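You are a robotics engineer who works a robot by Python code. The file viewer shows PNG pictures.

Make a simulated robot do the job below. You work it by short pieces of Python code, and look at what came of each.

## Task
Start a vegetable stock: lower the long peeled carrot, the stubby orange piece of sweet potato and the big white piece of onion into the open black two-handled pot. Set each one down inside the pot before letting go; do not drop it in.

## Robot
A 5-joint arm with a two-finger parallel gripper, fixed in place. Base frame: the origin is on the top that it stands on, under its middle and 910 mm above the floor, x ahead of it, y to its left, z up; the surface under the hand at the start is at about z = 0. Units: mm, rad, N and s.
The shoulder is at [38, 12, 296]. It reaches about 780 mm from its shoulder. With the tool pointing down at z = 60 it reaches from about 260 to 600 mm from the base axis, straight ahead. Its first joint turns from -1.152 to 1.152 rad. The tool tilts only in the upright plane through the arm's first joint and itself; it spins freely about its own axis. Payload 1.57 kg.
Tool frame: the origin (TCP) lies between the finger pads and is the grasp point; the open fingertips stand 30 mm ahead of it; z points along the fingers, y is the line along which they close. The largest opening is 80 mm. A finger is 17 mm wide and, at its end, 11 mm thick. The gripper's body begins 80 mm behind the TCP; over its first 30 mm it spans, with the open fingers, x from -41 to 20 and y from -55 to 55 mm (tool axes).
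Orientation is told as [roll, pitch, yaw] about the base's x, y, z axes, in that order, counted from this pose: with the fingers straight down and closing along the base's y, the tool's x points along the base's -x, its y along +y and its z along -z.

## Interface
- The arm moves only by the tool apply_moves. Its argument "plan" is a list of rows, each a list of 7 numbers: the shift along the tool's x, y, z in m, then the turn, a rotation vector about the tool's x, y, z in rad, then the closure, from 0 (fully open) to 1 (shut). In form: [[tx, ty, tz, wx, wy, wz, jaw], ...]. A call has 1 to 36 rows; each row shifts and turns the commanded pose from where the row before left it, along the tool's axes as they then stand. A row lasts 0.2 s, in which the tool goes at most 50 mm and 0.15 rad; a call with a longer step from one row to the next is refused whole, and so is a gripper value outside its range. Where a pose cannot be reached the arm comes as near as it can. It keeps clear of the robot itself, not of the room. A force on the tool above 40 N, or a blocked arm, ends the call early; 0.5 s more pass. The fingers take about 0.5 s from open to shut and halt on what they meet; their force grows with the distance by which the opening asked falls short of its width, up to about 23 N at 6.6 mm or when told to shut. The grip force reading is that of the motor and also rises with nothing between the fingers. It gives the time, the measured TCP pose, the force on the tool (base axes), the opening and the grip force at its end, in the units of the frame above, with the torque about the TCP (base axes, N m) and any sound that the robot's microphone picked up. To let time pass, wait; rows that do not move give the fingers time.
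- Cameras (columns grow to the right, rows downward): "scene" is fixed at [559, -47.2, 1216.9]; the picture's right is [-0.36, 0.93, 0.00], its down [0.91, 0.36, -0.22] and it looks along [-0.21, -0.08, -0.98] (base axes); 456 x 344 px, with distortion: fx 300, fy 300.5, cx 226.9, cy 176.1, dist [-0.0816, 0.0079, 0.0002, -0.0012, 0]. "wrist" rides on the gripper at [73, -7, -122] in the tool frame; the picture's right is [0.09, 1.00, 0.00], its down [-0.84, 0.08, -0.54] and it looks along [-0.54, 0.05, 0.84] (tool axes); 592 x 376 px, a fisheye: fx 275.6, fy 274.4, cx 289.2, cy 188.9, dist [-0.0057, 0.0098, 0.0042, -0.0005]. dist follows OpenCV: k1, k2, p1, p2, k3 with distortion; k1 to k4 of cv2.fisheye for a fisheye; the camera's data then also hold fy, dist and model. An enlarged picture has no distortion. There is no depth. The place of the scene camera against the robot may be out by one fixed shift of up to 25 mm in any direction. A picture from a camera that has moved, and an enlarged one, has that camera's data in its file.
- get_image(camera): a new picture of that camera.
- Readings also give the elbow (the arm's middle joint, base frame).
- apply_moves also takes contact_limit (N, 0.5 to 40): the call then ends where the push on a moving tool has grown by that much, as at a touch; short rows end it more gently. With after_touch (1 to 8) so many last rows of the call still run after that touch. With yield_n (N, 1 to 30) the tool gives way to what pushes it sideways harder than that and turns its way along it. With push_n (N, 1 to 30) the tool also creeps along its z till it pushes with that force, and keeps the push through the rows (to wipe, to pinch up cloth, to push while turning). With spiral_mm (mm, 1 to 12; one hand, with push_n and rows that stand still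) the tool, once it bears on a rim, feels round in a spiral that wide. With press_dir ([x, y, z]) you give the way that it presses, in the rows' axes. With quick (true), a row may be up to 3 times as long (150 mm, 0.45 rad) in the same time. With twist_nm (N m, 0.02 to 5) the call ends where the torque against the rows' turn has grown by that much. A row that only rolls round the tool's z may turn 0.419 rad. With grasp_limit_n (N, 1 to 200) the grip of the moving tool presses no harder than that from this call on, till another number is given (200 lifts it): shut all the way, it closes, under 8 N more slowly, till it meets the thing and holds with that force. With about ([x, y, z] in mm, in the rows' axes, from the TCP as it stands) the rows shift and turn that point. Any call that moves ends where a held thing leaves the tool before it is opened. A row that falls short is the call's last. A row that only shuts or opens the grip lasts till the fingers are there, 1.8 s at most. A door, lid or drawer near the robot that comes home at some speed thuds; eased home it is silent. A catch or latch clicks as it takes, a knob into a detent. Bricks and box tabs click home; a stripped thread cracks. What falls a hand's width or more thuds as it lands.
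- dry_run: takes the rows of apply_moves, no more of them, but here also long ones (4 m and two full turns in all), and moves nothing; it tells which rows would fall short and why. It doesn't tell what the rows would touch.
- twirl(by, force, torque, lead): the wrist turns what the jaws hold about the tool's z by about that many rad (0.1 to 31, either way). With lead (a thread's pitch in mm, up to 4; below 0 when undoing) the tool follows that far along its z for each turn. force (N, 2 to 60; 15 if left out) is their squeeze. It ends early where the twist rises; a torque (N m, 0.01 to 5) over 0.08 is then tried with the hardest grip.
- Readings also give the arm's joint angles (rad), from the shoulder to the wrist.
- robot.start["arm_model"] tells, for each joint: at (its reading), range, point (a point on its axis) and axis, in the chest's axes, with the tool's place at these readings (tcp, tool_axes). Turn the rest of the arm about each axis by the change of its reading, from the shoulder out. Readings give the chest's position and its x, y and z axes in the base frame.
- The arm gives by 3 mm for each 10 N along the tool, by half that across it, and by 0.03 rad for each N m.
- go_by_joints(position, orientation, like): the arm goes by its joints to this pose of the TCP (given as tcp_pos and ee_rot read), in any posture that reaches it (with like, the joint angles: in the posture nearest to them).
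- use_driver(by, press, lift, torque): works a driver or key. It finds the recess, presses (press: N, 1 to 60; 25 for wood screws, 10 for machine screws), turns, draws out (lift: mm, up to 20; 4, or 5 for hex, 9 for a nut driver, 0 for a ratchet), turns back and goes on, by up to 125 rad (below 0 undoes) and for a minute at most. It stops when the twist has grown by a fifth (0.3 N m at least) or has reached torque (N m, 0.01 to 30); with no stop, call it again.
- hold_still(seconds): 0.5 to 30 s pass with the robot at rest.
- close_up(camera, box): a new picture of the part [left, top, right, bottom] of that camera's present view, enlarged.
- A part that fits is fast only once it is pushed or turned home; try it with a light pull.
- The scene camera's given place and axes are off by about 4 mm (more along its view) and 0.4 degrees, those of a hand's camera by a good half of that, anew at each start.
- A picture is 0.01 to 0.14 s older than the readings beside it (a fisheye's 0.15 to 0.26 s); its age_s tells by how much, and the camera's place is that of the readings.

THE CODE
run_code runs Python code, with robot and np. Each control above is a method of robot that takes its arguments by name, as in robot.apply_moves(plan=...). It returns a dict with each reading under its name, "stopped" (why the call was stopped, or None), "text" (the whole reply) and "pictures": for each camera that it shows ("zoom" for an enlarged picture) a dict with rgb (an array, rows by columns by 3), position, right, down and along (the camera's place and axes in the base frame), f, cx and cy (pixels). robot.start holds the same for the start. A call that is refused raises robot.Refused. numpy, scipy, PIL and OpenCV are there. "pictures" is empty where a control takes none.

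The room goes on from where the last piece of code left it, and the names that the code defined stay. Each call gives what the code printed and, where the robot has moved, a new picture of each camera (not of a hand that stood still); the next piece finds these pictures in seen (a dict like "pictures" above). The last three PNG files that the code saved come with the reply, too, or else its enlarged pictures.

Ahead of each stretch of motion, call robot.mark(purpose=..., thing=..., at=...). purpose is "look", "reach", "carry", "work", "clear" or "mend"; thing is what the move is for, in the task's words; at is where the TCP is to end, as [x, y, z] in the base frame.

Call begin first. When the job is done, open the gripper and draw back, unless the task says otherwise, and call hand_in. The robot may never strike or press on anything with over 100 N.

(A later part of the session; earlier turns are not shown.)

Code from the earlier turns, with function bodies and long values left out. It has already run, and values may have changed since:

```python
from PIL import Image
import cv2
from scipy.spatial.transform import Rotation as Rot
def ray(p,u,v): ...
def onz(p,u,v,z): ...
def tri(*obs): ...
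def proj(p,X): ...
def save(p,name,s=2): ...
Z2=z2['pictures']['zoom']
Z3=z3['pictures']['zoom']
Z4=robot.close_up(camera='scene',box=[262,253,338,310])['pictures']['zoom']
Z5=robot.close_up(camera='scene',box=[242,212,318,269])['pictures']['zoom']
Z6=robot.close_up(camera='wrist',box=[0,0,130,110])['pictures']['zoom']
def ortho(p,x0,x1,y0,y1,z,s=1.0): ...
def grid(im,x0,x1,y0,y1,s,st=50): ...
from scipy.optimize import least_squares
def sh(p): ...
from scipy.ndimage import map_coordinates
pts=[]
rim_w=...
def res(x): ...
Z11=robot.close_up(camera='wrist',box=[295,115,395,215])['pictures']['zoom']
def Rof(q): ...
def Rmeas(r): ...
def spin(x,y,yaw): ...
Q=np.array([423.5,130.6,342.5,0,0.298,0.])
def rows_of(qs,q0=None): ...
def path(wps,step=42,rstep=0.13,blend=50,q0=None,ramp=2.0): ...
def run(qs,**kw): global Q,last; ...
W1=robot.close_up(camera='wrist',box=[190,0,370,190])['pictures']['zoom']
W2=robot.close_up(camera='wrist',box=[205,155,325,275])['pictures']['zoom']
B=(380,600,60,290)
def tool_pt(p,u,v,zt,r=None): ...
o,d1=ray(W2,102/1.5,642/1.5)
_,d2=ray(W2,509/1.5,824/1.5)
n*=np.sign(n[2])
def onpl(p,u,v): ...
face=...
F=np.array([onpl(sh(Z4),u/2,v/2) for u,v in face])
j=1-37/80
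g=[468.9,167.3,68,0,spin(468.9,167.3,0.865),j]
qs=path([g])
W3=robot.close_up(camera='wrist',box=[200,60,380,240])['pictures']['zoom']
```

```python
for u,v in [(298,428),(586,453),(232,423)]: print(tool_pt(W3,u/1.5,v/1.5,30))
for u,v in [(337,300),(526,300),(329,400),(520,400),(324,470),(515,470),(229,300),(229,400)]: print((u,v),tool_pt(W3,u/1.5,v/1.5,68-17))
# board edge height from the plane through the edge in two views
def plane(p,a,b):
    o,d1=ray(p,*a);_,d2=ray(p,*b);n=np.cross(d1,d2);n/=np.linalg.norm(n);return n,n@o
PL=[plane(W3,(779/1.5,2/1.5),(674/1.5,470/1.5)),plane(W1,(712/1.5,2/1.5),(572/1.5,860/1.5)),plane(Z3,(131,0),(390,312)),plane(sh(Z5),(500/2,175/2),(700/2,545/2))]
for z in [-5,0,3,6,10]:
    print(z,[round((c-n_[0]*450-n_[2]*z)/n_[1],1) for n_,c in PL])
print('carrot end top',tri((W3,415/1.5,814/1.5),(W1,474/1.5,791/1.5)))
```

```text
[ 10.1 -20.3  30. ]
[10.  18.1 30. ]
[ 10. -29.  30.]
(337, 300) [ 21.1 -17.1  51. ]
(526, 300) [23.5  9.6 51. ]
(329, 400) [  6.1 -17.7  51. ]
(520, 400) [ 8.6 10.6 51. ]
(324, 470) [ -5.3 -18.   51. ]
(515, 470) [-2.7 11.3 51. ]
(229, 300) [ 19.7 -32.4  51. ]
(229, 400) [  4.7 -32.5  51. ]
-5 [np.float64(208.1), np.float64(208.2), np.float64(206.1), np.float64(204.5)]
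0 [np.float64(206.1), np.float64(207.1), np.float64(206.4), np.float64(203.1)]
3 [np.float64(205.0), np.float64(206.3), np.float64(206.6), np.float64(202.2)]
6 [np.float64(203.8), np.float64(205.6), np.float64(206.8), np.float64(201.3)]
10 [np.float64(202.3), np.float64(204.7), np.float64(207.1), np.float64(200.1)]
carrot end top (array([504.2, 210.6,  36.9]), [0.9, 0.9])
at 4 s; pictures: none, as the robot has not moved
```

```python
g=Q.copy();g[2]=37.5
r=run(path([g],step=15,ramp=1),contact_limit=6)
if not r['stopped']:
    g=Q.copy();g[5]=1
    r=run([g],grasp_limit_n=16)
```

```text
4 rows; cmd [468.9   167.3    37.5     0.     -0.522   0.538]
clock: 5.8
tcp_pos: [469.5, 167.8, 40.2]
ee_rot: [0.001, -0.003, 0.861]
ft_force: [-0.4, 1.5, 0.5]
moment: [0.02, -0.01, 0.01]
width: 36.1
grasp_force: 0.1
joint angles: [-0.342, 0.895, 0.0, 1.403, 0.0, 0.841, -0.52]
elbow: [237.3, 87.9, 436.2]
joints allow a turn about the tool's z of: [3.491, -2.443]
chest position: [0.1, -0.9, 297.3]
chest axes: [[1.0, 0.0, 0.0], [0.0, 1.0, 0.0], [0.0, 0.0, 1.0]]
stopped in row 4: the force on the tool changed by as much as was asked; the commanded pose now lies on the row's line, as far along as the tool got
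at 6 s; pictures: scene, wrist
```

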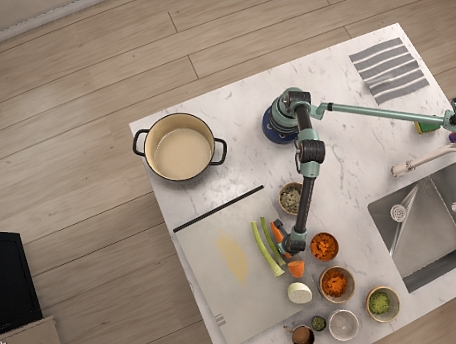

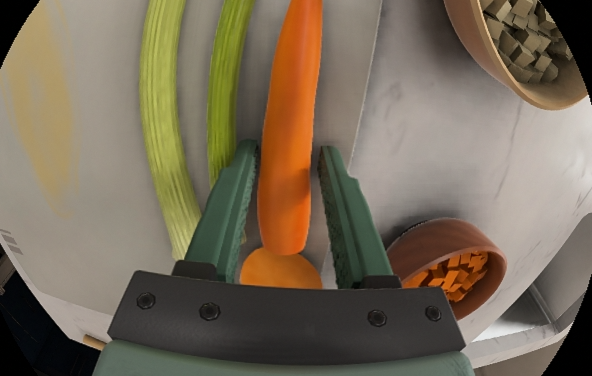

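```python
Q[2]=40.2
W4=robot.close_up(camera='wrist',box=[200,60,380,240])['pictures']['zoom'];save(W4,'a.png',1.5)
```

```text
at 6 s; pictures: a.png
```

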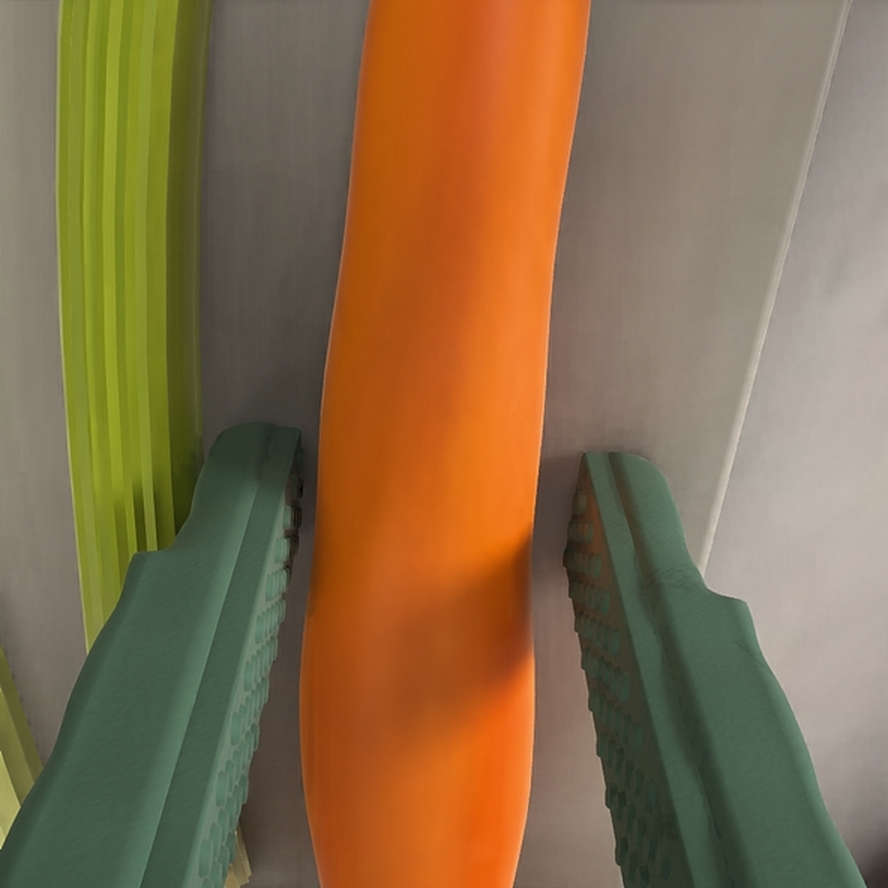

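```python
g=Q.copy();g[5]=1
r=run([g],grasp_limit_n=16)
```

```text
1 rows; cmd [468.9   167.3    40.2     0.     -0.522   1.   ]
clock: 6.6
tcp_pos: [469.5, 167.8, 40.3]
ee_rot: [0.001, -0.003, 0.861]
ft_force: [-0.2, 0.0, 0.0]
mean force: [0.21, -0.04, 0.38]
moment: [0.01, 0.01, -0.02]
width: 28.4
grasp_force: 13.8
joint angles: [-0.342, 0.895, 0.0, 1.403, 0.0, 0.841, -0.52]
elbow: [244.7, 84.6, 437.6]
joints allow a turn about the tool's z of: [3.491, -2.443]
chest position: [0.1, -0.9, 297.3]
chest axes: [[1.0, 0.0, 0.0], [0.0, 1.0, 0.0], [0.0, 0.0, 1.0]]
at 7 s; pictures: scene, wrist
```

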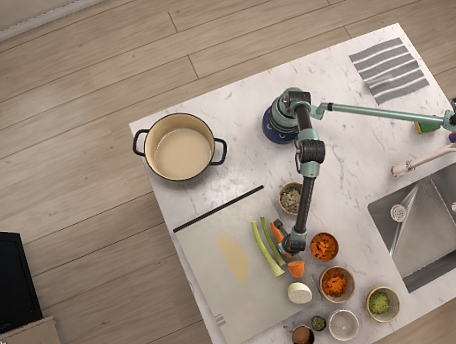

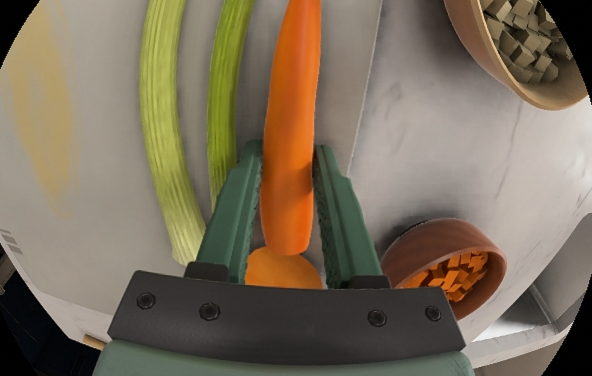

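```python
C=np.array([276.3,-344.7]);u_=C/np.linalg.norm(C);w_=np.array([-u_[1],u_[0]])
p=C-58*u_+13*w_
robot.mark(purpose='carry',thing='long peeled carrot',at=[float(p[0]),float(p[1]),40])
a=Q.copy();a[2]=190;a[0]-=6;a[1]-=8
qs=path([a,[p[0],p[1],200,0,spin(p[0],p[1],0.675),1]],blend=75,ramp=2.5)
print(robot.dry_run(plan=rows_of(qs))['text'])
r=run(qs)
```

```text
every row is in reach
18 rows; cmd [ 250.168 -291.313  200.       0.      -1.536    1.   ]
clock: 10.7
tcp_pos: [250.5, -292.0, 201.3]
ee_rot: [0.004, 0.001, 0.677]
ft_force: [0.2, 0.0, -1.0]
moment: [0.02, 0.0, 0.03]
width: 28.4
grasp_force: 14.2
joint angles: [0.862, 0.182, 0.0, 1.902, 0.0, 1.061, -1.539]
elbow: [72.5, -84.6, 545.4]
joints allow a turn about the tool's z of: [4.538, -1.396]
chest position: [0.1, -0.9, 297.3]
chest axes: [[1.0, 0.0, 0.0], [0.0, 1.0, 0.0], [0.0, 0.0, 1.0]]
at 11 s; pictures: scene, wrist
```

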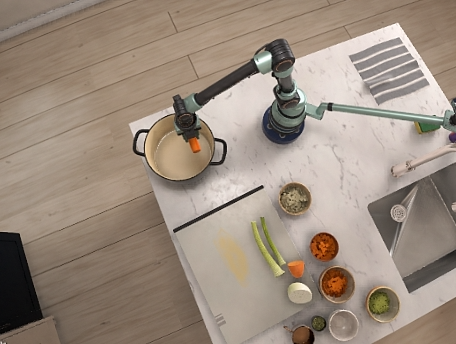

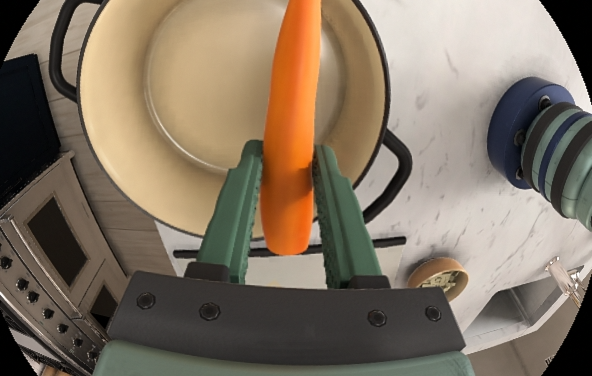

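```python
Wp=seen['wrist']
img=np.array(Wp['rgb']).astype(float).mean(2)
rw=[]
for a in np.deg2rad(list(range(-35,45,8))+list(range(108,215,8))):
    rr=np.arange(135,175,.25);u=232+rr*np.cos(a);v=88+rr*np.sin(a)
    g=map_coordinates(img,[v,u],order=1);i=np.argmax(g<85)
    if i>0 and v[i]>1: rw.append((u[i],v[i]))
def res(x):
    r=[0.5*(np.linalg.norm(onz(sh(Z2),u,v,x[2])[:2]-x[:2])-x[3]) for u,v in pts]
    r+=[np.linalg.norm(onz(Z6,u,v,x[2])[:2]-x[:2])-x[3] for u,v in rim_w]
    r+=[np.linalg.norm(onz(Wp,u,v,x[2])[:2]-x[:2])-x[3] for u,v in rw]
    return r
o=least_squares(res,[280,-330,130,115]);print(o.x,np.round(o.fun,1))
fl=[(147,92),(165,135),(205,165),(157,38),(190,2),(346,80),(335,125)]
for z in [8,14,20]: print(z,[round(np.linalg.norm(onz(Wp,u,v,z)[:2]-o.x[:2])) for u,v in fl])
Z12=robot.close_up(camera='scene',box=[120,85,240,195])['pictures']['zoom'];save(Z12,'a.png')
Z13=robot.close_up(camera='scene',box=[262,253,338,310])['pictures']['zoom'];save(Z13,'b.png')
```

```text
[ 279.4956495  -342.61694731  118.62021803  133.98299306] [-0.3 -0.4 -0.7 -0.9 -1.2 -1.3 -1.4 -1.5 -1.7 -1.6 -1.5 -1.4 -1.4 -1.2
 -1.  -0.9 -0.5 -0.2 -0.1  0.   0.6  0.5  0.8  1.   1.2  1.3  1.4  1.3
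  1.4  1.2  1.2  0.9  0.7  0.5  0.2  0.  -0.3  2.4  3.5  2.7  2.7  1.
 -0.9 -0.8 -2.9 -1.6 -5.1 -1.7 -1.6 -1.5 -1.6 -1.4 -1.2 -1.2 -1.  -0.8
 -0.8  1.7  2.6  3.2  2.4  2.6  1.7  1.2  0.7  0.5  0.1 -0.4 -0.6 -0.9]
8 [119, 120, 120, 116, 114, 123, 125]
14 [115, 116, 116, 113, 112, 122, 123]
20 [112, 113, 112, 111, 111, 121, 121]
at 11 s; pictures: a.png, b.png
```

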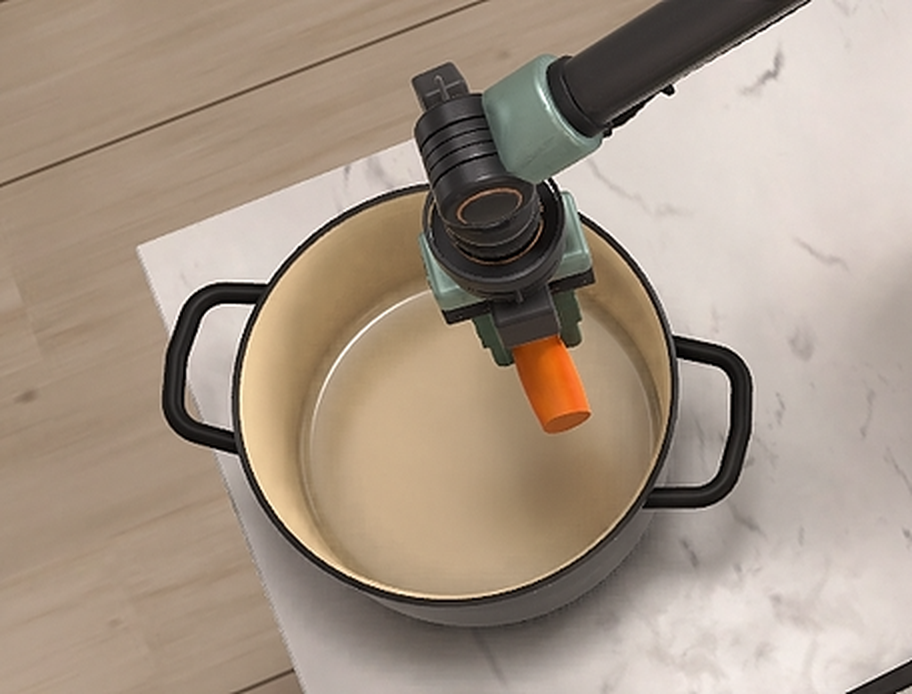

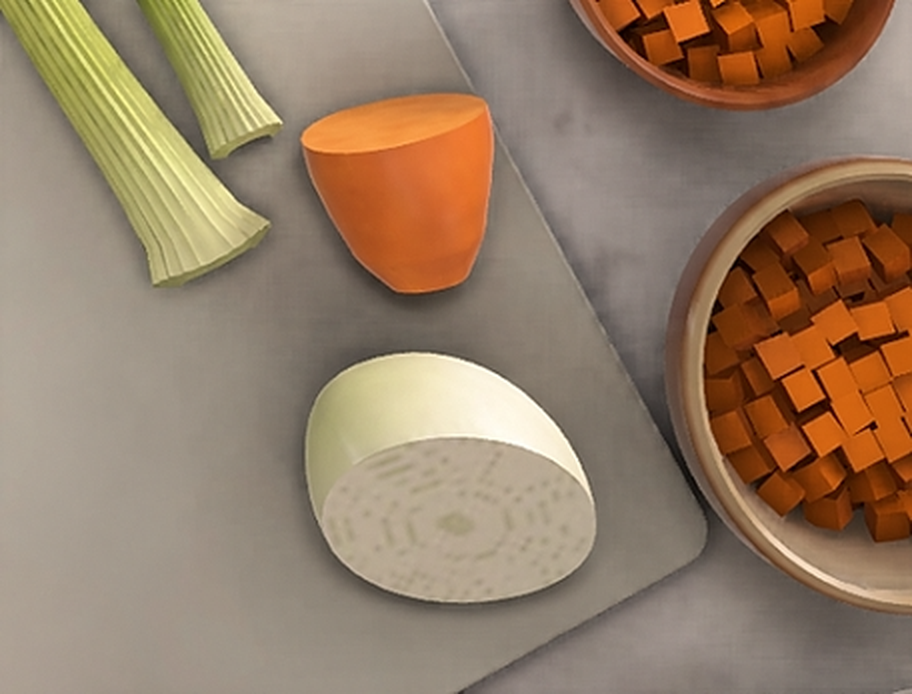

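```python
C=np.array([280.,-342.]);u_=C/np.linalg.norm(C);w_=np.array([-u_[1],u_[0]])
p=C-57*u_+12*w_
g=np.array([p[0],p[1],56,0,spin(p[0],p[1],0.682),1])
r=run(path([g],step=36))
if not r['stopped']:
    g[2]=30
    r=run(path([g],step=3.5,ramp=1),contact_limit=3)
```

```text
7 rows; cmd [ 253.176 -290.294   56.       0.      -1.536    1.   ]
clock: 12.3
tcp_pos: [252.2, -291.2, 57.1]
ee_rot: [0.004, 0.001, 0.677]
ft_force: [0.5, -0.6, -1.2]
moment: [-0.01, 0.0, 0.01]
width: 28.4
grasp_force: 13.9
joint angles: [0.853, 0.539, 0.0, 1.988, 0.0, 0.618, -1.531]
elbow: [126.8, -142.3, 505.1]
joints allow a turn about the tool's z of: [4.538, -1.396]
chest position: [0.1, -0.9, 297.3]
chest axes: [[1.0, 0.0, 0.0], [0.0, 1.0, 0.0], [0.0, 0.0, 1.0]]
9 rows; cmd [ 253.176 -290.294   30.       0.      -1.536    1.   ]
clock: 14.6
tcp_pos: [252.5, -291.4, 35.4]
ee_rot: [0.004, 0.001, 0.677]
ft_force: [-0.8, -0.6, -0.2]
moment: [0.02, -0.03, 0.0]
width: 28.4
grasp_force: 14.0
joint angles: [0.853, 0.606, 0.0, 1.979, 0.0, 0.56, -1.531]
elbow: [133.7, -153.8, 492.3]
joints allow a turn about the tool's z of: [4.538, -1.396]
chest position: [0.1, -0.9, 297.3]
chest axes: [[1.0, 0.0, 0.0], [0.0, 1.0, 0.0], [0.0, 0.0, 1.0]]
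stopped in row 9: the force on the tool changed by as much as was asked; the commanded pose now lies on the row's line, as far along as the tool got
at 15 s; pictures: scene, wrist
```

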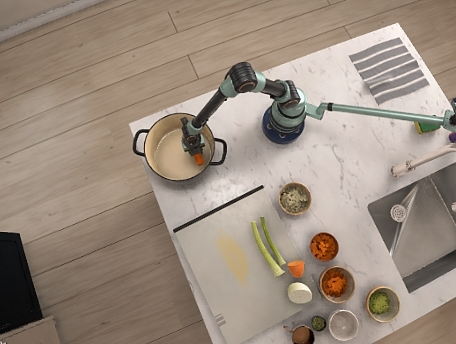

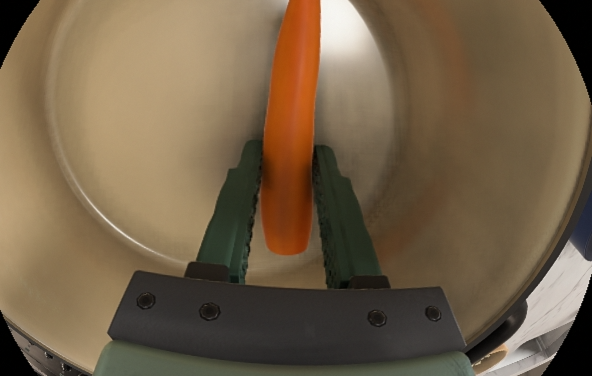

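```python
Q[2]=34.6
def supp(P,n=36):
    a=np.linspace(0,2*np.pi,n,endpoint=False);return (P@np.stack([np.cos(a),np.sin(a)])).max(0)
spF=[(W2,np.array([(414,183),(424,142),(461,111),(509,97),(548,98),(640,124),(680,147),(716,175),(757,228),(768,270),(753,312),(705,336),(652,340),(576,328),(496,296),(440,245),(420,210)])/1.5),
(Z11,np.array([(279,310),(297,260),(343,214),(420,176),(493,164),(545,174),(568,205),(555,245),(515,292),(450,336),(385,361),(345,367),(297,354),(283,335)])/1.5),
(sh(Z4),np.array([(301,138),(312,124),(335,113),(390,98),(440,93),(475,95),(487,103),(455,129),(400,146),(345,153),(310,150)])/2)]
spB=[np.array([(406,215),(400,290),(404,362),(440,420),(490,461),(530,467),(600,450),(690,388),(750,315)])/1.5,
np.array([(350,415),(415,465),(480,477),(583,280),(578,235)])/1.5,
np.array([(312,182),(345,243),(370,271),(395,291),(430,292),(465,281),(487,215),(494,140)])/2]
th=np.linspace(0,2*np.pi,72,endpoint=False)
def sp_model(x):
    c=x[:3];R=Rot.from_euler('ZYX',x[3:6]).as_matrix();a,b,L,s1,pw,dy,dz=x[6:13]
    out=[]
    for t in np.linspace(0,1,12):
        s=1-(1-s1)*t**pw
        out.append(np.stack([np.full(72,L*t),a*s*np.cos(th)+dy*t,b*s*np.sin(th)+dz*t],1)@R.T+c)
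    return np.array(out)
def res(x):
    M=sp_model(x);r=[]
    for i,((p,F),Bd) in enumerate(zip(spF,spB)):
        sc=np.linalg.norm(x[:3]-p['position'])/p['f'];off=x[13+2*i:15+2*i]/sc
        r+=list((supp(proj(p,M[0])+off)-supp(F))*sc)
        e=(supp(proj(p,M.reshape(-1,3))+off)-supp(np.vstack([F,Bd])))*sc
        if i==1: e[:10]=0
        r+=list(e)
    r+=list(x[13:19]*np.array([1,1,.7,.7,.4,.4]));r+=[x[11]*.2,x[12]*.2]
    return r
o=least_squares(res,[530,240,28,.5,.2,0,30,22,55,.4,2,0,0]+[0]*6);SP=sp_model(o.x);print(o.x.round(2),np.std(o.fun))
for m in SP[::2]: print(m.mean(0).round(1),m[:,2].min().round(1),m[:,2].max().round(1),m[0].round(1),m[36].round(1))
# onion
onF=[(W2,np.array([(102,642),(509,824),(300,728),(300,735)])/1.5),(sh(Z4),np.array(face+[(326,540),(355,461),(415,439),(590,497),(556,584),(370,578)])/2),(Z11,np.array([(384,791),(400,773),(450,752),(550,727),(572,779),(500,793),(420,799)])/1.5)]
onB=[np.array([(110,600),(140,540),(185,490),(240,463),(300,456),(370,465),(430,497),(480,543),(520,610),(538,680),(537,740),(525,790)])/1.5,
np.array([(312,500),(306,455),(312,405),(335,374),(370,357),(410,352),(455,358),(500,380),(545,415),(578,460)])/2,
np.array([(362,745),(351,690),(357,640),(385,595),(430,562),(482,544)])/1.5]
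def on_model(x):
    c=x[:3];R=Rot.from_euler('ZYX',x[3:6]).as_matrix();a,b,L,h,pw=x[6:11]
    out=[]
    for ph in np.linspace(np.arcsin(-h/L),np.pi/2,24):
        s=np.abs(np.cos(ph))**(2/pw);t=np.sin(ph);t=t if t<0 else t**(2/pw)
        out.append(np.stack([np.full(72,-h-L*t),a*s*np.cos(th),b*s*np.sin(th)],1)@R.T+c)
    return np.array(out)
def res(x):
    M=on_model(x);r=[]
    for i,((p,F),Bd) in enumerate(zip(onF,onB)):
        sc=np.linalg.norm(x[:3]-p['position'])/p['f'];off=x[11+2*i:13+2*i]/sc
        e0=(supp(proj(p,M[0])+off)-supp(F))*sc
        e=(supp(proj(p,M.reshape(-1,3))+off)-supp(np.vstack([F,Bd])))*sc
        if i==2: e[:8]=0;e[26:]=0;e0[:8]=0;e0[26:]=0
        r+=list(e)+list(e0)
    r+=list(x[11:17]*np.array([1,1,.4,.4,.7,.7]));r+=[x[9]*.2]
    return r
o=least_squares(res,[630,290,48,.36,-.79,0,46,39,52,1,2]+[0]*6);ON=on_model(o.x);onx=o.x;print(o.x.round(2),np.std(o.fun));print(ON.reshape(-1,3).min(0),ON.reshape(-1,3).max(0))
```

```text
[ 5.2171e+02  2.3493e+02  3.2440e+01  6.2000e-01  1.6000e-01  1.0000e-01
  3.0810e+01  2.8190e+01  5.3050e+01  4.2000e-01  2.2500e+00 -8.4000e-01
 -6.4000e-01  4.9000e-01 -4.3000e-01  8.0000e-01  2.3000e-01 -1.6200e+00
  2.5000e+00] 0.4018940316861059
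[521.7 234.9  32.4] 4.6 60.3 [504.3 260.2  35.4] [539.1 209.7  29.5]
[529.5 240.3  30.7] 3.3 58.2 [512.3 265.3  33.6] [546.7 215.4  27.8]
[537.3 245.7  29. ] 2.9 55.2 [521.  269.5  31.8] [553.7 222.   26.3]
[545.1 251.1  27.3] 3.6 51.0 [530.3 272.6  29.8] [560.  229.6  24.8]
[553.  256.5  25.6] 5.7 45.5 [540.5 274.6  27.7] [565.4 238.4  23.5]
[560.8 261.9  23.9] 9.1 38.7 [551.5 275.3  25.4] [570.  248.5  22.3]
[ 6.3020e+02  2.9247e+02  4.4880e+01  3.8000e-01 -8.5000e-01 -4.9000e-01
  4.8410e+01  3.7260e+01  3.9690e+01  1.1030e+01  2.4100e+00 -1.9000e-01
  4.1000e-01 -4.3600e+00  2.4200e+00  2.8000e-01  5.0000e-02] 0.9331172741468127
[582.97500447 241.41863509  -5.58412375] [658.62323983 337.51833864  70.43159064]
at 15 s; pictures: none, as the robot has not moved
```

```python
top=[268,-272,180]
robot.mark(purpose='clear',thing='long peeled carrot',at=top)
j=1-46/80
a=Q.copy();a[5]=j
b=a.copy();b[2]=150
e=np.array([*top,0,spin(top[0],top[1],0.68),0.3])
qs=np.vstack([[a],[a],path([b,e],q0=a,blend=30)])
r=run(qs)
```

```text
8 rows; cmd [ 268.    -272.     180.       0.      -1.473    0.3  ]
clock: 16.9
tcp_pos: [268.2, -272.7, 182.2]
ee_rot: [-0.004, 0.001, 0.679]
ft_force: [0.8, 0.4, 0.6]
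moment: [0.01, -0.02, 0.03]
width: 56.3
grasp_force: 0.1
joint angles: [0.794, 0.206, 0.0, 1.95, 0.0, 0.984, -1.471]
elbow: [80.5, -85.8, 545.3]
joints allow a turn about the tool's z of: [4.363, -1.396]
chest position: [0.1, -0.9, 297.3]
chest axes: [[1.0, 0.0, 0.0], [0.0, 1.0, 0.0], [0.0, 0.0, 1.0]]
at 17 s; pictures: scene, wrist
```

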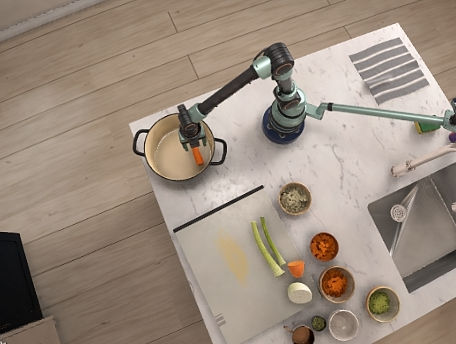

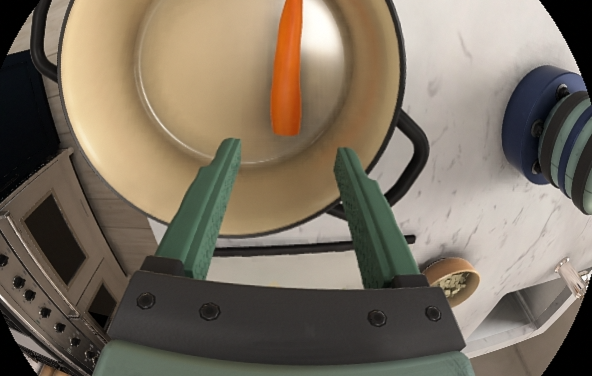

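```python
robot.mark(purpose='reach',thing='stubby orange piece of sweet potato',at=[534,244,48])
j=0.0
qs=path([[400,-20,185,0,spin(400,-20,0.65),0.1],[533,243,122,0,spin(533,243,0.61),j]],blend=150,ramp=2.5)
print(robot.dry_run(plan=rows_of(np.vstack([qs,[[536,246,44,0,spin(536,246,0.61),j]]])))['text'])
r=run(qs);r5=last
W5=robot.close_up(camera='wrist',box=[185,85,385,295])['pictures']['zoom'];save(W5,'a.png',1.5)
```

```text
every row is in reach
17 rows; cmd [ 5.33e+02  2.43e+02  1.22e+02  0.00e+00 -1.82e-01  0.00e+00]
clock: 20.8
tcp_pos: [533.2, 242.7, 122.8]
ee_rot: [0.0, -0.002, 0.611]
ft_force: [0.0, 0.8, -0.3]
moment: [-0.01, 0.02, -0.02]
width: 79.1
grasp_force: 0.0
joint angles: [-0.428, 1.152, 0.0, 0.634, 0.0, 1.356, -0.183]
elbow: [258.3, 118.1, 377.4]
joints allow a turn about the tool's z of: [3.142, -2.793]
chest position: [0.1, -0.9, 297.3]
chest axes: [[1.0, 0.0, 0.0], [0.0, 1.0, 0.0], [0.0, 0.0, 1.0]]
at 21 s; pictures: scene, wrist, a.png
```

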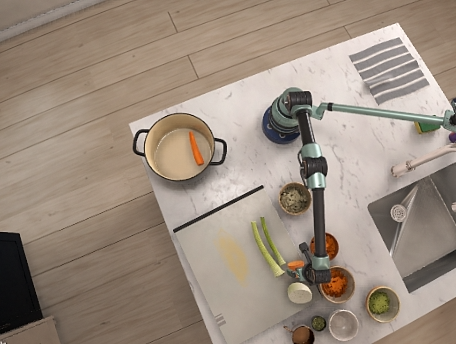

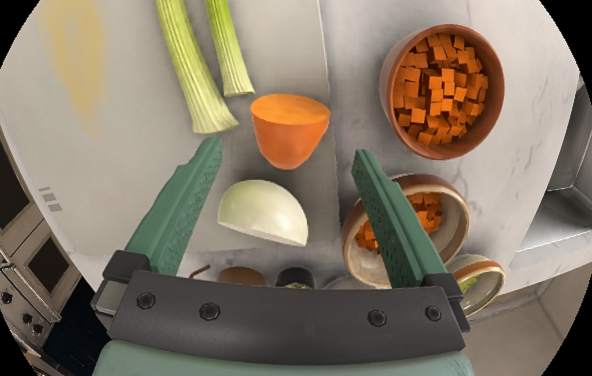

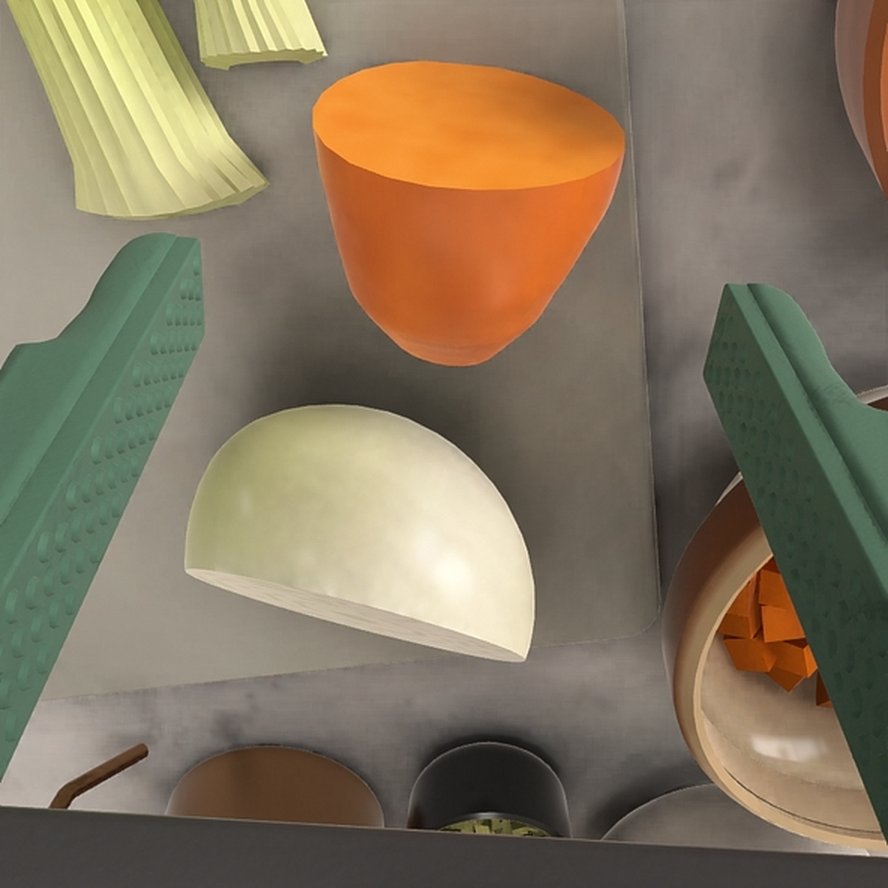

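```python
spF.append((W5,np.array([(313,115),(322,92),(351,72),(397,61),(435,61),(510,68),(572,89),(608,111),(625,137),(619,160),(583,182),(535,188),(465,190),(385,177),(330,148),(315,130)])/1.5))
spB.append(np.array([(318,165),(333,235),(354,297),(390,337),(418,358),(450,366),(478,365),(495,356),(530,324),(570,267),(612,196)])/1.5)
def res(x):
    M=sp_model(x);r=[]
    for i,((p,F),Bd) in enumerate(zip(spF,spB)):
        sc=np.linalg.norm(x[:3]-p['position'])/p['f'];off=x[13+2*i:15+2*i]/sc
        r+=list((supp(proj(p,M[0])+off)-supp(F))*sc)
        e=(supp(proj(p,M.reshape(-1,3))+off)-supp(np.vstack([F,Bd])))*sc
        if i==1: e[:10]=0
        r+=list(e)
    r+=list(x[13:21]*np.array([1,1,.7,.7,.4,.4,1,1]));r+=[x[11]*.2,x[12]*.2]
    return r
o=least_squares(res,[530,240,28,.5,.2,0,30,22,55,.4,2,0,0]+[0]*8);SP=sp_model(o.x);print(o.x.round(2),np.std(o.fun))
Rm=Rmeas(last);Pm=np.array(last['tcp_pos'])
for m in SP[::2]:
    t=(m-Pm)@Rm;print(m.mean(0).round(1),m[:,2].min().round(1),m[:,2].max().round(1),t[t[:,1].argmin()].round(1),t[t[:,1].argmax()].round(1))
for ob in [((W5,269/1.5,183/1.5),(W2,320/1.5,186/1.5),(Z11,262/1.5,399/1.5)),((W5,327/1.5,55/1.5),(W2,435/1.5,68/1.5),(Z11,256/1.5,265/1.5)),((W5,201/1.5,61/1.5),(W2,281/1.5,46/1.5),(Z11,156/1.5,337/1.5))]:
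    X,e=tri(*ob);print(X,e,((X-Pm)@Rm).round(1))
for u,v in [(225,132),(195,70),(260,50)]: print(tool_pt(W5,u/1.5,v/1.5,123-12))
print('bowl rim',tool_pt(seen['wrist'],388,100,123-55),tool_pt(seen['wrist'],420,172,123-60))
```

```text
[ 5.2161e+02  2.3511e+02  3.3580e+01  6.2000e-01  1.7000e-01  1.0000e-01
  3.0770e+01  2.7870e+01  5.2840e+01  4.3000e-01  2.2200e+00 -8.2000e-01
 -4.4000e-01  3.3000e-01 -1.0600e+00  4.1000e-01 -1.3000e-01 -2.0900e+00
  2.4800e+00  4.1000e-01  7.5000e-01] 0.3958331695979582
[521.6 235.1  33.6] 6.1 61.1 [ 13.9 -30.3  89.7] [14.2 31.2 88.7]
[529.4 240.5  31.9] 4.7 59.0 [  4.4 -30.   91.5] [ 4.7 30.7 90.4]
[537.2 245.8  30.1] 4.3 55.9 [ -5.  -28.6  93.2] [-4.7 29.2 92.2]
[544.9 251.2  28.4] 5.0 51.8 [-14.5 -25.9  94.9] [-14.2  26.4  94. ]
[552.7 256.6  26.7] 7.0 46.4 [-23.9 -21.9  96.6] [-23.7  22.2  95.8]
[560.5 262.   24.9] 10.2 39.7 [-33.3 -16.4  98.2] [-33.1  16.6  97.7]
[569.7 215.2   2.8] [0.2, 0.2, 0.0] [-13.9 -43.5 120. ]
[537.7 208.5   2.6] [0.2, 0.4, 0.3] [ 16.2 -30.6 120.2]
[555.1 188.3   6.6] [0.4, 0.3, 0.3] [ 13.5 -57.1 116.2]
[-1.00e-01 -5.18e+01  1.11e+02]
[ 12.6 -57.8 111. ]
[ 18.  -43.9 111. ]
bowl rim [34.2 68.7 68. ] [-18.4 109.8  63. ]
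at 21 s; pictures: none, as the robot has not moved
```

```python
j=1-72/80
g=np.array([535.5,246.4,47,0,spin(535.5,246.4,0.612),j])
qs=path([g],step=22,ramp=2);qs[:,5]=j
r=run(qs)
if not r['stopped'] and np.linalg.norm(r['ft_force'])<3:
    g[5]=1;r=run([g],grasp_limit_n=16)
```

```text
6 rows; cmd [ 5.355e+02  2.464e+02  4.700e+01  0.000e+00 -1.810e-01  1.000e-01]
clock: 22.2
tcp_pos: [533.9, 245.8, 47.4]
ee_rot: [0.0, 0.0, 0.611]
ft_force: [0.1, 0.2, -0.6]
moment: [-0.03, 0.0, 0.04]
width: 72.1
grasp_force: 0.0
joint angles: [-0.431, 1.307, 0.0, 0.599, 0.0, 1.236, -0.18]
elbow: [268.0, 123.6, 339.1]
joints allow a turn about the tool's z of: [3.142, -2.793]
chest position: [0.1, -0.9, 297.3]
chest axes: [[1.0, 0.0, 0.0], [0.0, 1.0, 0.0], [0.0, 0.0, 1.0]]
1 rows; cmd [ 5.355e+02  2.464e+02  4.700e+01  0.000e+00 -1.810e-01  1.000e+00]
clock: 23.7
tcp_pos: [533.9, 245.8, 47.6]
ee_rot: [0.001, 0.0, 0.609]
ft_force: [-0.4, 0.5, -0.6]
mean force: [-0.19, -0.43, 0.06]
moment: [0.03, 0.0, 0.0]
width: 56.4
grasp_force: 13.3
joint angles: [-0.431, 1.307, 0.0, 0.6, 0.0, 1.234, -0.18]
elbow: [268.0, 123.6, 339.1]
joints allow a turn about the tool's z of: [3.142, -2.793]
chest position: [0.1, -0.9, 297.3]
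chest axes: [[1.0, 0.0, 0.0], [0.0, 1.0, 0.0], [0.0, 0.0, 1.0]]
at 24 s; pictures: scene, wrist
```

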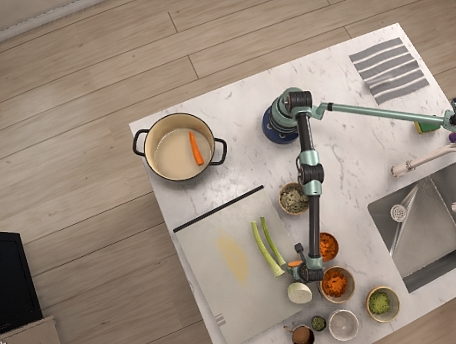

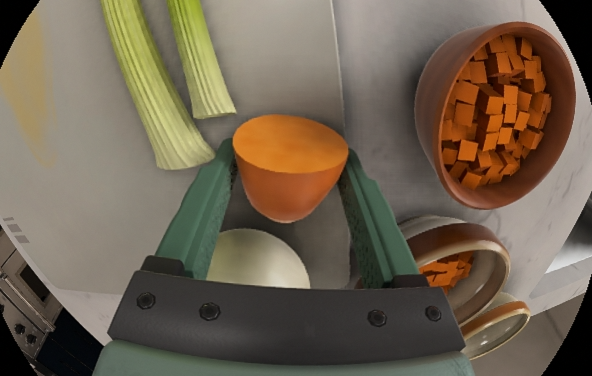

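```python
W6=robot.close_up(camera='wrist',box=[185,85,385,295])['pictures']['zoom']
p=C+25*u_+47*w_
robot.mark(purpose='carry',thing='stubby orange piece of sweet potato',at=[float(p[0]),float(p[1]),43])
a=Q.copy();a[2]=200;a[0]-=14;a[1]-=10
qs=path([a,[p[0],p[1],200,0,spin(p[0],p[1],0.68),1]],blend=80,ramp=3)
print(robot.dry_run(plan=rows_of(qs))['text'])
r=run(qs)
```

```text
every row is in reach
21 rows; cmd [ 332.204 -331.57   200.       0.      -1.464    1.   ]
clock: 28.3
tcp_pos: [330.6, -333.5, 201.7]
ee_rot: [0.001, -0.001, 0.677]
ft_force: [-0.1, 0.4, -1.2]
moment: [0.01, 0.0, -0.03]
width: 56.4
grasp_force: 13.6
joint angles: [0.791, 0.49, 0.0, 1.482, 0.0, 1.173, -1.468]
elbow: [127.8, -126.0, 513.8]
joints allow a turn about the tool's z of: [4.363, -1.396]
chest position: [0.1, -0.9, 297.3]
chest axes: [[1.0, 0.0, 0.0], [0.0, 1.0, 0.0], [0.0, 0.0, 1.0]]
at 28 s; pictures: scene, wrist, 043_zoom.png
```

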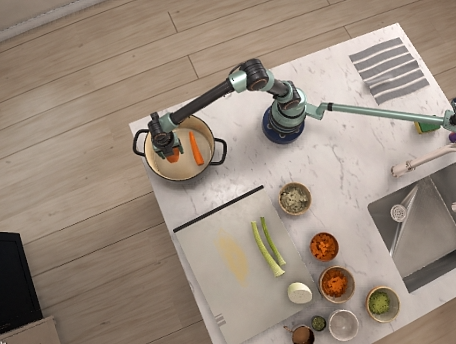

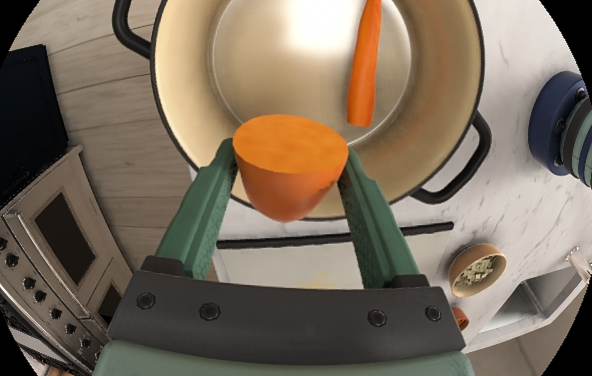

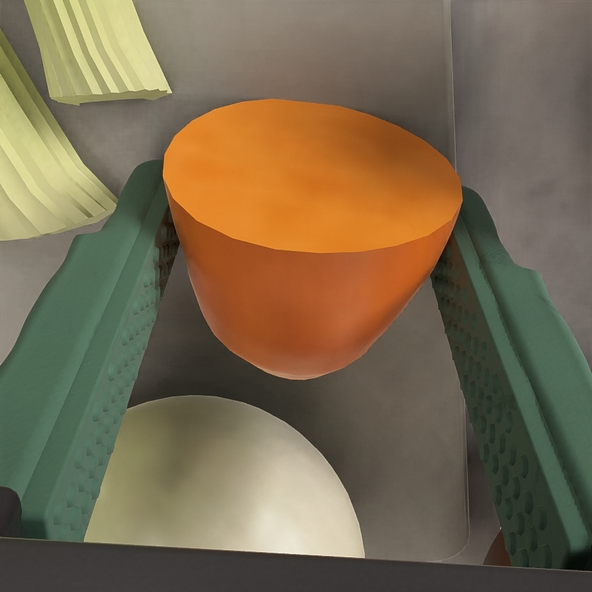

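```python
g=Q.copy();g[2]=57
r=run(path([g],step=36))
if not r['stopped']:
    g[2]=35
    r=run(path([g],step=3,ramp=1),contact_limit=3)
```

```text
6 rows; cmd [ 332.204 -331.57    57.       0.      -1.464    1.   ]
clock: 29.9
tcp_pos: [330.3, -334.0, 56.0]
ee_rot: [0.001, -0.001, 0.677]
ft_force: [0.0, 0.1, -2.1]
moment: [0.02, -0.01, -0.03]
width: 56.4
grasp_force: 12.9
joint angles: [0.791, 0.768, 0.0, 1.573, 0.0, 0.803, -1.468]
elbow: [166.4, -166.3, 465.2]
joints allow a turn about the tool's z of: [4.363, -1.396]
chest position: [0.1, -0.9, 297.3]
chest axes: [[1.0, 0.0, 0.0], [0.0, 1.0, 0.0], [0.0, 0.0, 1.0]]
9 rows; cmd [ 332.204 -331.57    35.       0.      -1.464    1.   ]
clock: 31.9
tcp_pos: [330.9, -333.7, 43.1]
ee_rot: [0.001, -0.001, 0.677]
ft_force: [0.3, -1.6, 0.4]
moment: [0.06, 0.0, -0.01]
width: 56.4
grasp_force: 13.1
joint angles: [0.787, 0.803, 0.0, 1.566, 0.0, 0.775, -1.464]
elbow: [167.6, -171.1, 459.0]
joints allow a turn about the tool's z of: [4.363, -1.396]
chest position: [0.1, -0.9, 297.3]
chest axes: [[1.0, 0.0, 0.0], [0.0, 1.0, 0.0], [0.0, 0.0, 1.0]]
stopped in row 8: the force on the tool changed by as much as was asked; the commanded pose now lies on the row's line, as far along as the tool got
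at 32 s; pictures: scene, wrist
```

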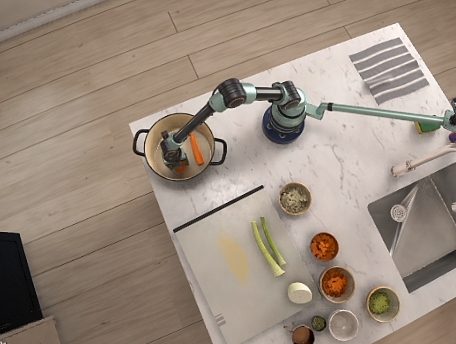

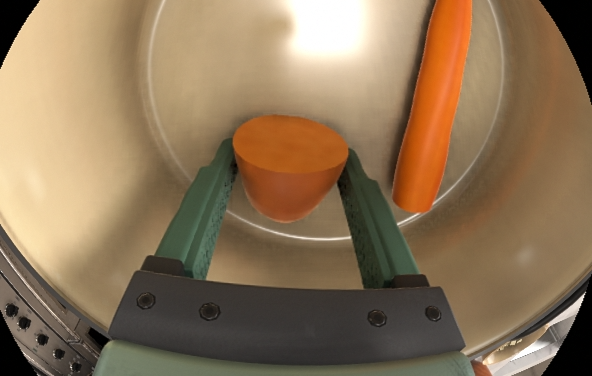

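```python
Q[:3]=[330.7,-333.6,43.0];Q[4]=spin(Q[0],Q[1],0.678)
top=[345,-312,182]
robot.mark(purpose='clear',thing='stubby orange piece of sweet potato',at=top)
a=Q.copy();a[5]=0
b=a.copy();b[2]=155
e=np.array([*top,0,spin(top[0],top[1],0.70),0])
qs=np.vstack([[a],[a],path([b,e],q0=a,blend=30)])
r=run(qs)
Z14=robot.close_up(camera='scene',box=[262,264,338,321])['pictures']['zoom'];save(Z14,'a.png')
Z15=robot.close_up(camera='scene',box=[250,235,394,344])['pictures']['zoom']
B=(480,840,140,480)
Image.fromarray(grid(ortho(sh(Z15),*B,45,2.5),*B,2.5,20)).save('b.png')
```

```text
8 rows; cmd [ 345.    -312.     182.       0.      -1.435    0.   ]
clock: 34.1
tcp_pos: [345.7, -312.4, 182.0]
ee_rot: [-0.003, 0.001, 0.703]
ft_force: [0.0, -0.6, -0.9]
moment: [-0.01, 0.01, 0.0]
width: 79.9
grasp_force: 0.2
joint angles: [0.735, 0.494, 0.0, 1.545, 0.0, 1.1, -1.438]
elbow: [136.5, -122.0, 513.6]
joints allow a turn about the tool's z of: [4.363, -1.571]
chest position: [0.1, -0.9, 297.3]
chest axes: [[1.0, 0.0, 0.0], [0.0, 1.0, 0.0], [0.0, 0.0, 1.0]]
at 34 s; pictures: scene, wrist, a.png, b.png
```

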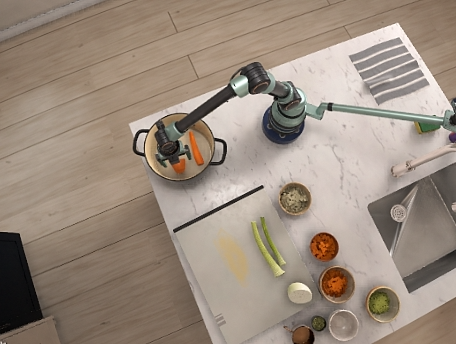

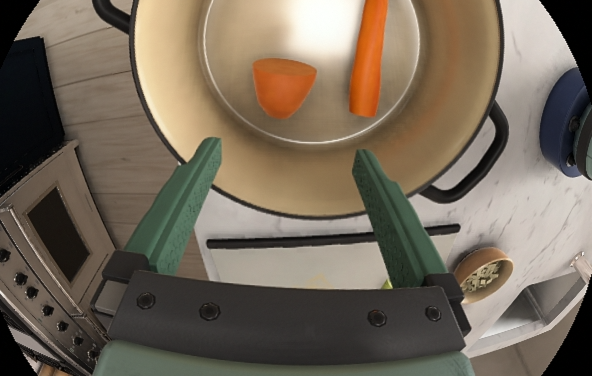

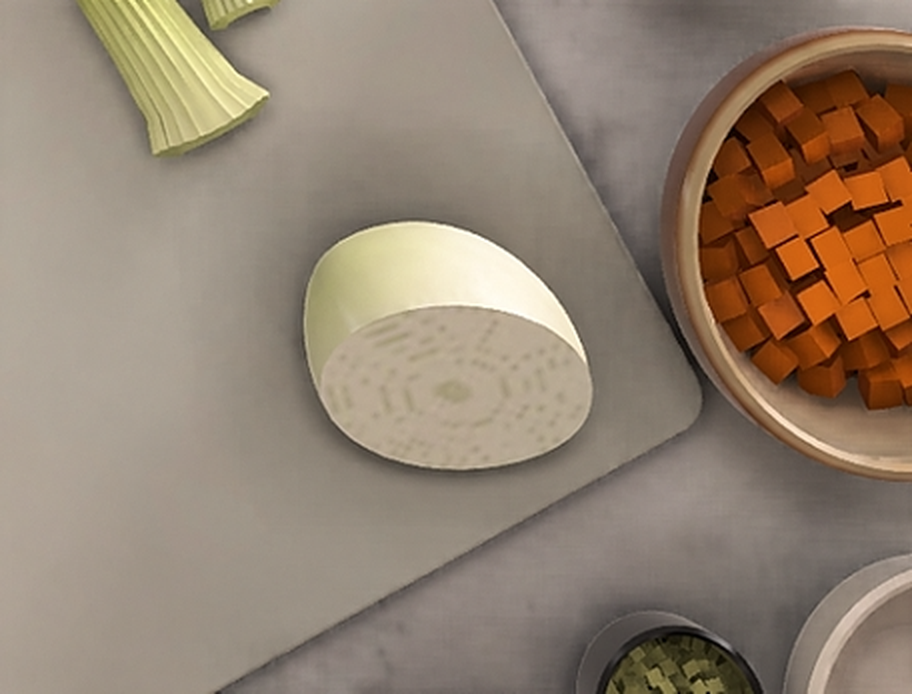

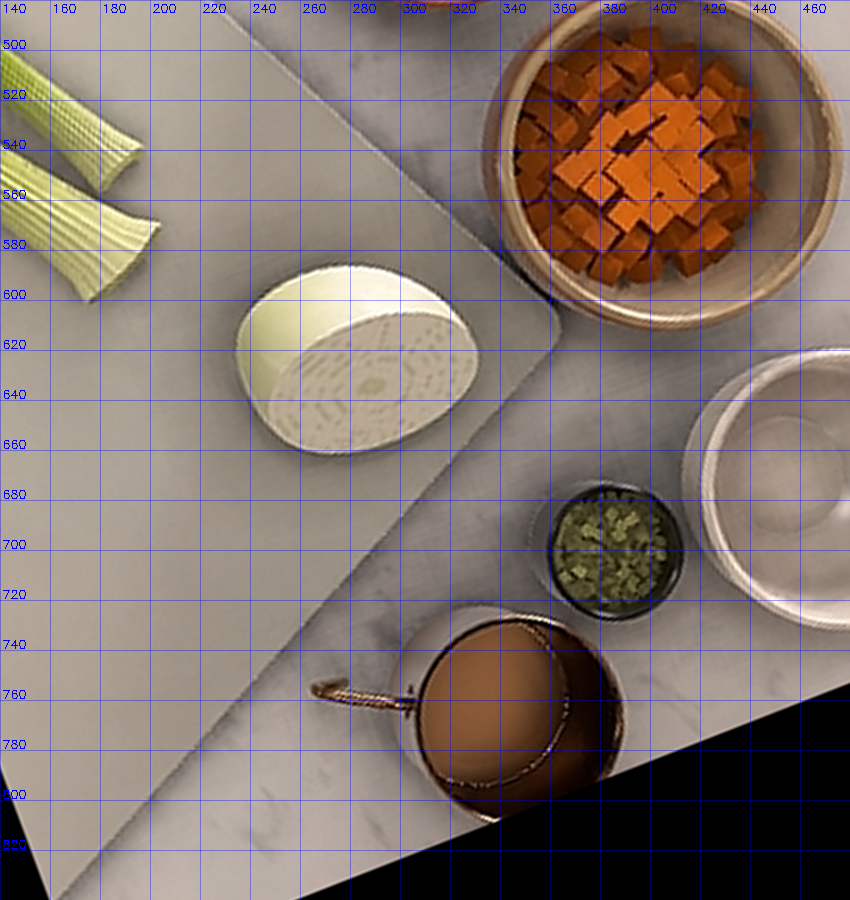

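```python
onF2=onF+[(W5,np.array([(185,570),(200,568),(240,574),(300,587),(370,604),(450,628),(500,646),(524,659),(505,661),(450,652),(370,633),(300,614),(240,595),(200,579)])/1.5)]
onB2=onB+[np.array([(186,535),(195,495),(213,457),(245,426),(285,409),(330,404),(380,412),(430,436),(475,473),(510,517),(530,562),(536,605),(531,640)])/1.5]
def face_m(x):
    R=Rot.from_euler('ZYX',x[3:6]).as_matrix()
    return np.stack([0*th,x[6]*np.cos(th),x[7]*np.sin(th)],1)@R.T+x[:3],R
pri=np.array([.3,-1,-2.1,2.5,.4,-.1,.4,.7])
def res(x):
    M,_=face_m(x);r=[]
    for i,(p,F) in enumerate(onF2):
        sc=(x[:3]-p['position'])@p['along']/p['f'];off=x[8+2*i:10+2*i]/sc
        e0=(supp(proj(p,M)+off,72)-supp(F,72))*sc
        if i==2: e0[:16]=0;e0[52:]=0
        r+=list(e0)
    r+=list((x[8:16]-pri)*np.array([1,1,.7,.7,.7,.7,1,1]))
    return r
o=least_squares(res,[630,290,48,.36,-.79,-.3,46,39]+list(pri));fx_=o.x;print(o.x.round(2),np.std(o.fun))
FM,FR=face_m(fx_);nF=FR[:,0];cF=fx_[:3];print(nF,FM[:,2].min(),FM[:,2].max())
# visual hull
gx,gy,gz=np.meshgrid(np.arange(570,675,1.),np.arange(230,345,1.),np.arange(4,85,1.),indexing='ij')
V=np.stack([gx.ravel(),gy.ravel(),gz.ravel()],1);V=V[(V-cF)@nF<=0]
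an=np.linspace(0,2*np.pi,72,endpoint=False);Dn=np.stack([np.cos(an),np.sin(an)])
for i,((p,F),Bd) in enumerate(zip(onF2,onB2)):
    sc=(cF-p['position'])@p['along']/p['f'];off=fx_[8+2*i:10+2*i]/sc
    S=supp(np.vstack([F,Bd]),72)
    if i==2:S[:16]=1e9;S[51:]=1e9
    V=V[(((proj(p,V)+off)@Dn)<=S+.5).all(1)]
print(len(V),V.mean(0),V.min(0),V.max(0))
# general ellipsoid cut by the face
ph,tt=np.meshgrid(np.linspace(-np.pi/2,np.pi/2,80),np.linspace(0,2*np.pi,120));U=np.stack([np.sin(ph).ravel(),(np.cos(ph)*np.cos(tt)).ravel(),(np.cos(ph)*np.sin(tt)).ravel()],1)
def Amat(x): return np.array([[x[3],x[6],x[7]],[x[6],x[4],x[8]],[x[7],x[8],x[5]]])
W6B=np.array([(130,407),(160,398),(195,395),(240,402),(280,421),(320,455),(348,495),(363,545)])
def res(x):
    Ai=np.linalg.inv(Amat(x));c=x[:3];r=[]
    for i,(p,Bd) in enumerate(zip([f[0] for f in onF2]+[W6],onB2+[W6B])):
        sc=(cF-p['position'])@p['along']/p['f'];off=fx_[8+2*i:10+2*i]/sc if i<4 else 0
        for uv in Bd-off:
            a,d=ray(p,*uv);a=Ai@(a-c);d=Ai@d;d/=np.linalg.norm(d);r.append((np.linalg.norm(np.cross(a,d))-1)*42)
    r+=list((np.linalg.norm((FM[::4]-c)@Ai,axis=1)-1)*42)
    return r
o=least_squares(res,[625,288,45,45,45,42,0,0,0]);print(o.x.round(1),np.std(o.fun),np.linalg.eigh(Amat(o.x)))
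E=U@Amat(o.x)+o.x[:3];E=E[(E-cF)@nF<=0];print(E.min(0),E.max(0))
az=np.arctan2(283,618);ur=np.array([np.cos(az),np.sin(az),0]);wt=np.array([-np.sin(az),np.cos(az),0])
im=np.full((600,1300,3),255,np.uint8)
for P_,col in [(V,(200,200,200)),(E,(0,150,0)),(FM,(255,0,0))]:
    for q in P_[::max(1,len(P_)//30000)]:
        cv2.circle(im,(int((q@ur-620)*5),int(550-q[2]*5)),2,col,-1);cv2.circle(im,(int(950+(q@wt)*5),int(550-q[2]*5)),2,col,-1)
cv2.line(im,(0,525),(1300,525),(0,0,0),1)
Image.fromarray(im).save('a.png')
```

```text
[ 6.3045e+02  2.9207e+02  4.6070e+01  3.6000e-01 -8.1000e-01 -5.1000e-01
  4.5950e+01  3.8290e+01  8.2000e-01 -6.9000e-01 -3.2000e+00  2.0200e+00
  5.9000e-01 -3.3000e-01  2.8000e-01  9.0000e-01] 0.2742833527166139
[0.64380669 0.24172623 0.7260037 ] 18.372899126496883 73.75823949419888
280513 [616.83161208 283.9128347   34.8375512 ] [583. 234.   4.] [661. 344.  84.]
[ 6.242e+02  2.882e+02  4.020e+01  4.030e+01  4.870e+01  3.830e+01
  2.900e+00 -5.000e-01 -3.000e-01] 0.4273645928295097 EighResult(eigenvalues=array([38.14777613, 39.48909791, 49.65258217]), eigenvectors=array([[ 0.28274352, -0.9124609 , -0.29575532],
       [-0.05243838,  0.29317151, -0.9546207 ],
       [ 0.9577611 ,  0.28542175,  0.03504437]]))
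[583.82201525 239.38092354   1.94264019] [659.41909908 336.45017363  73.61835367]
at 34 s; pictures: a.png
```

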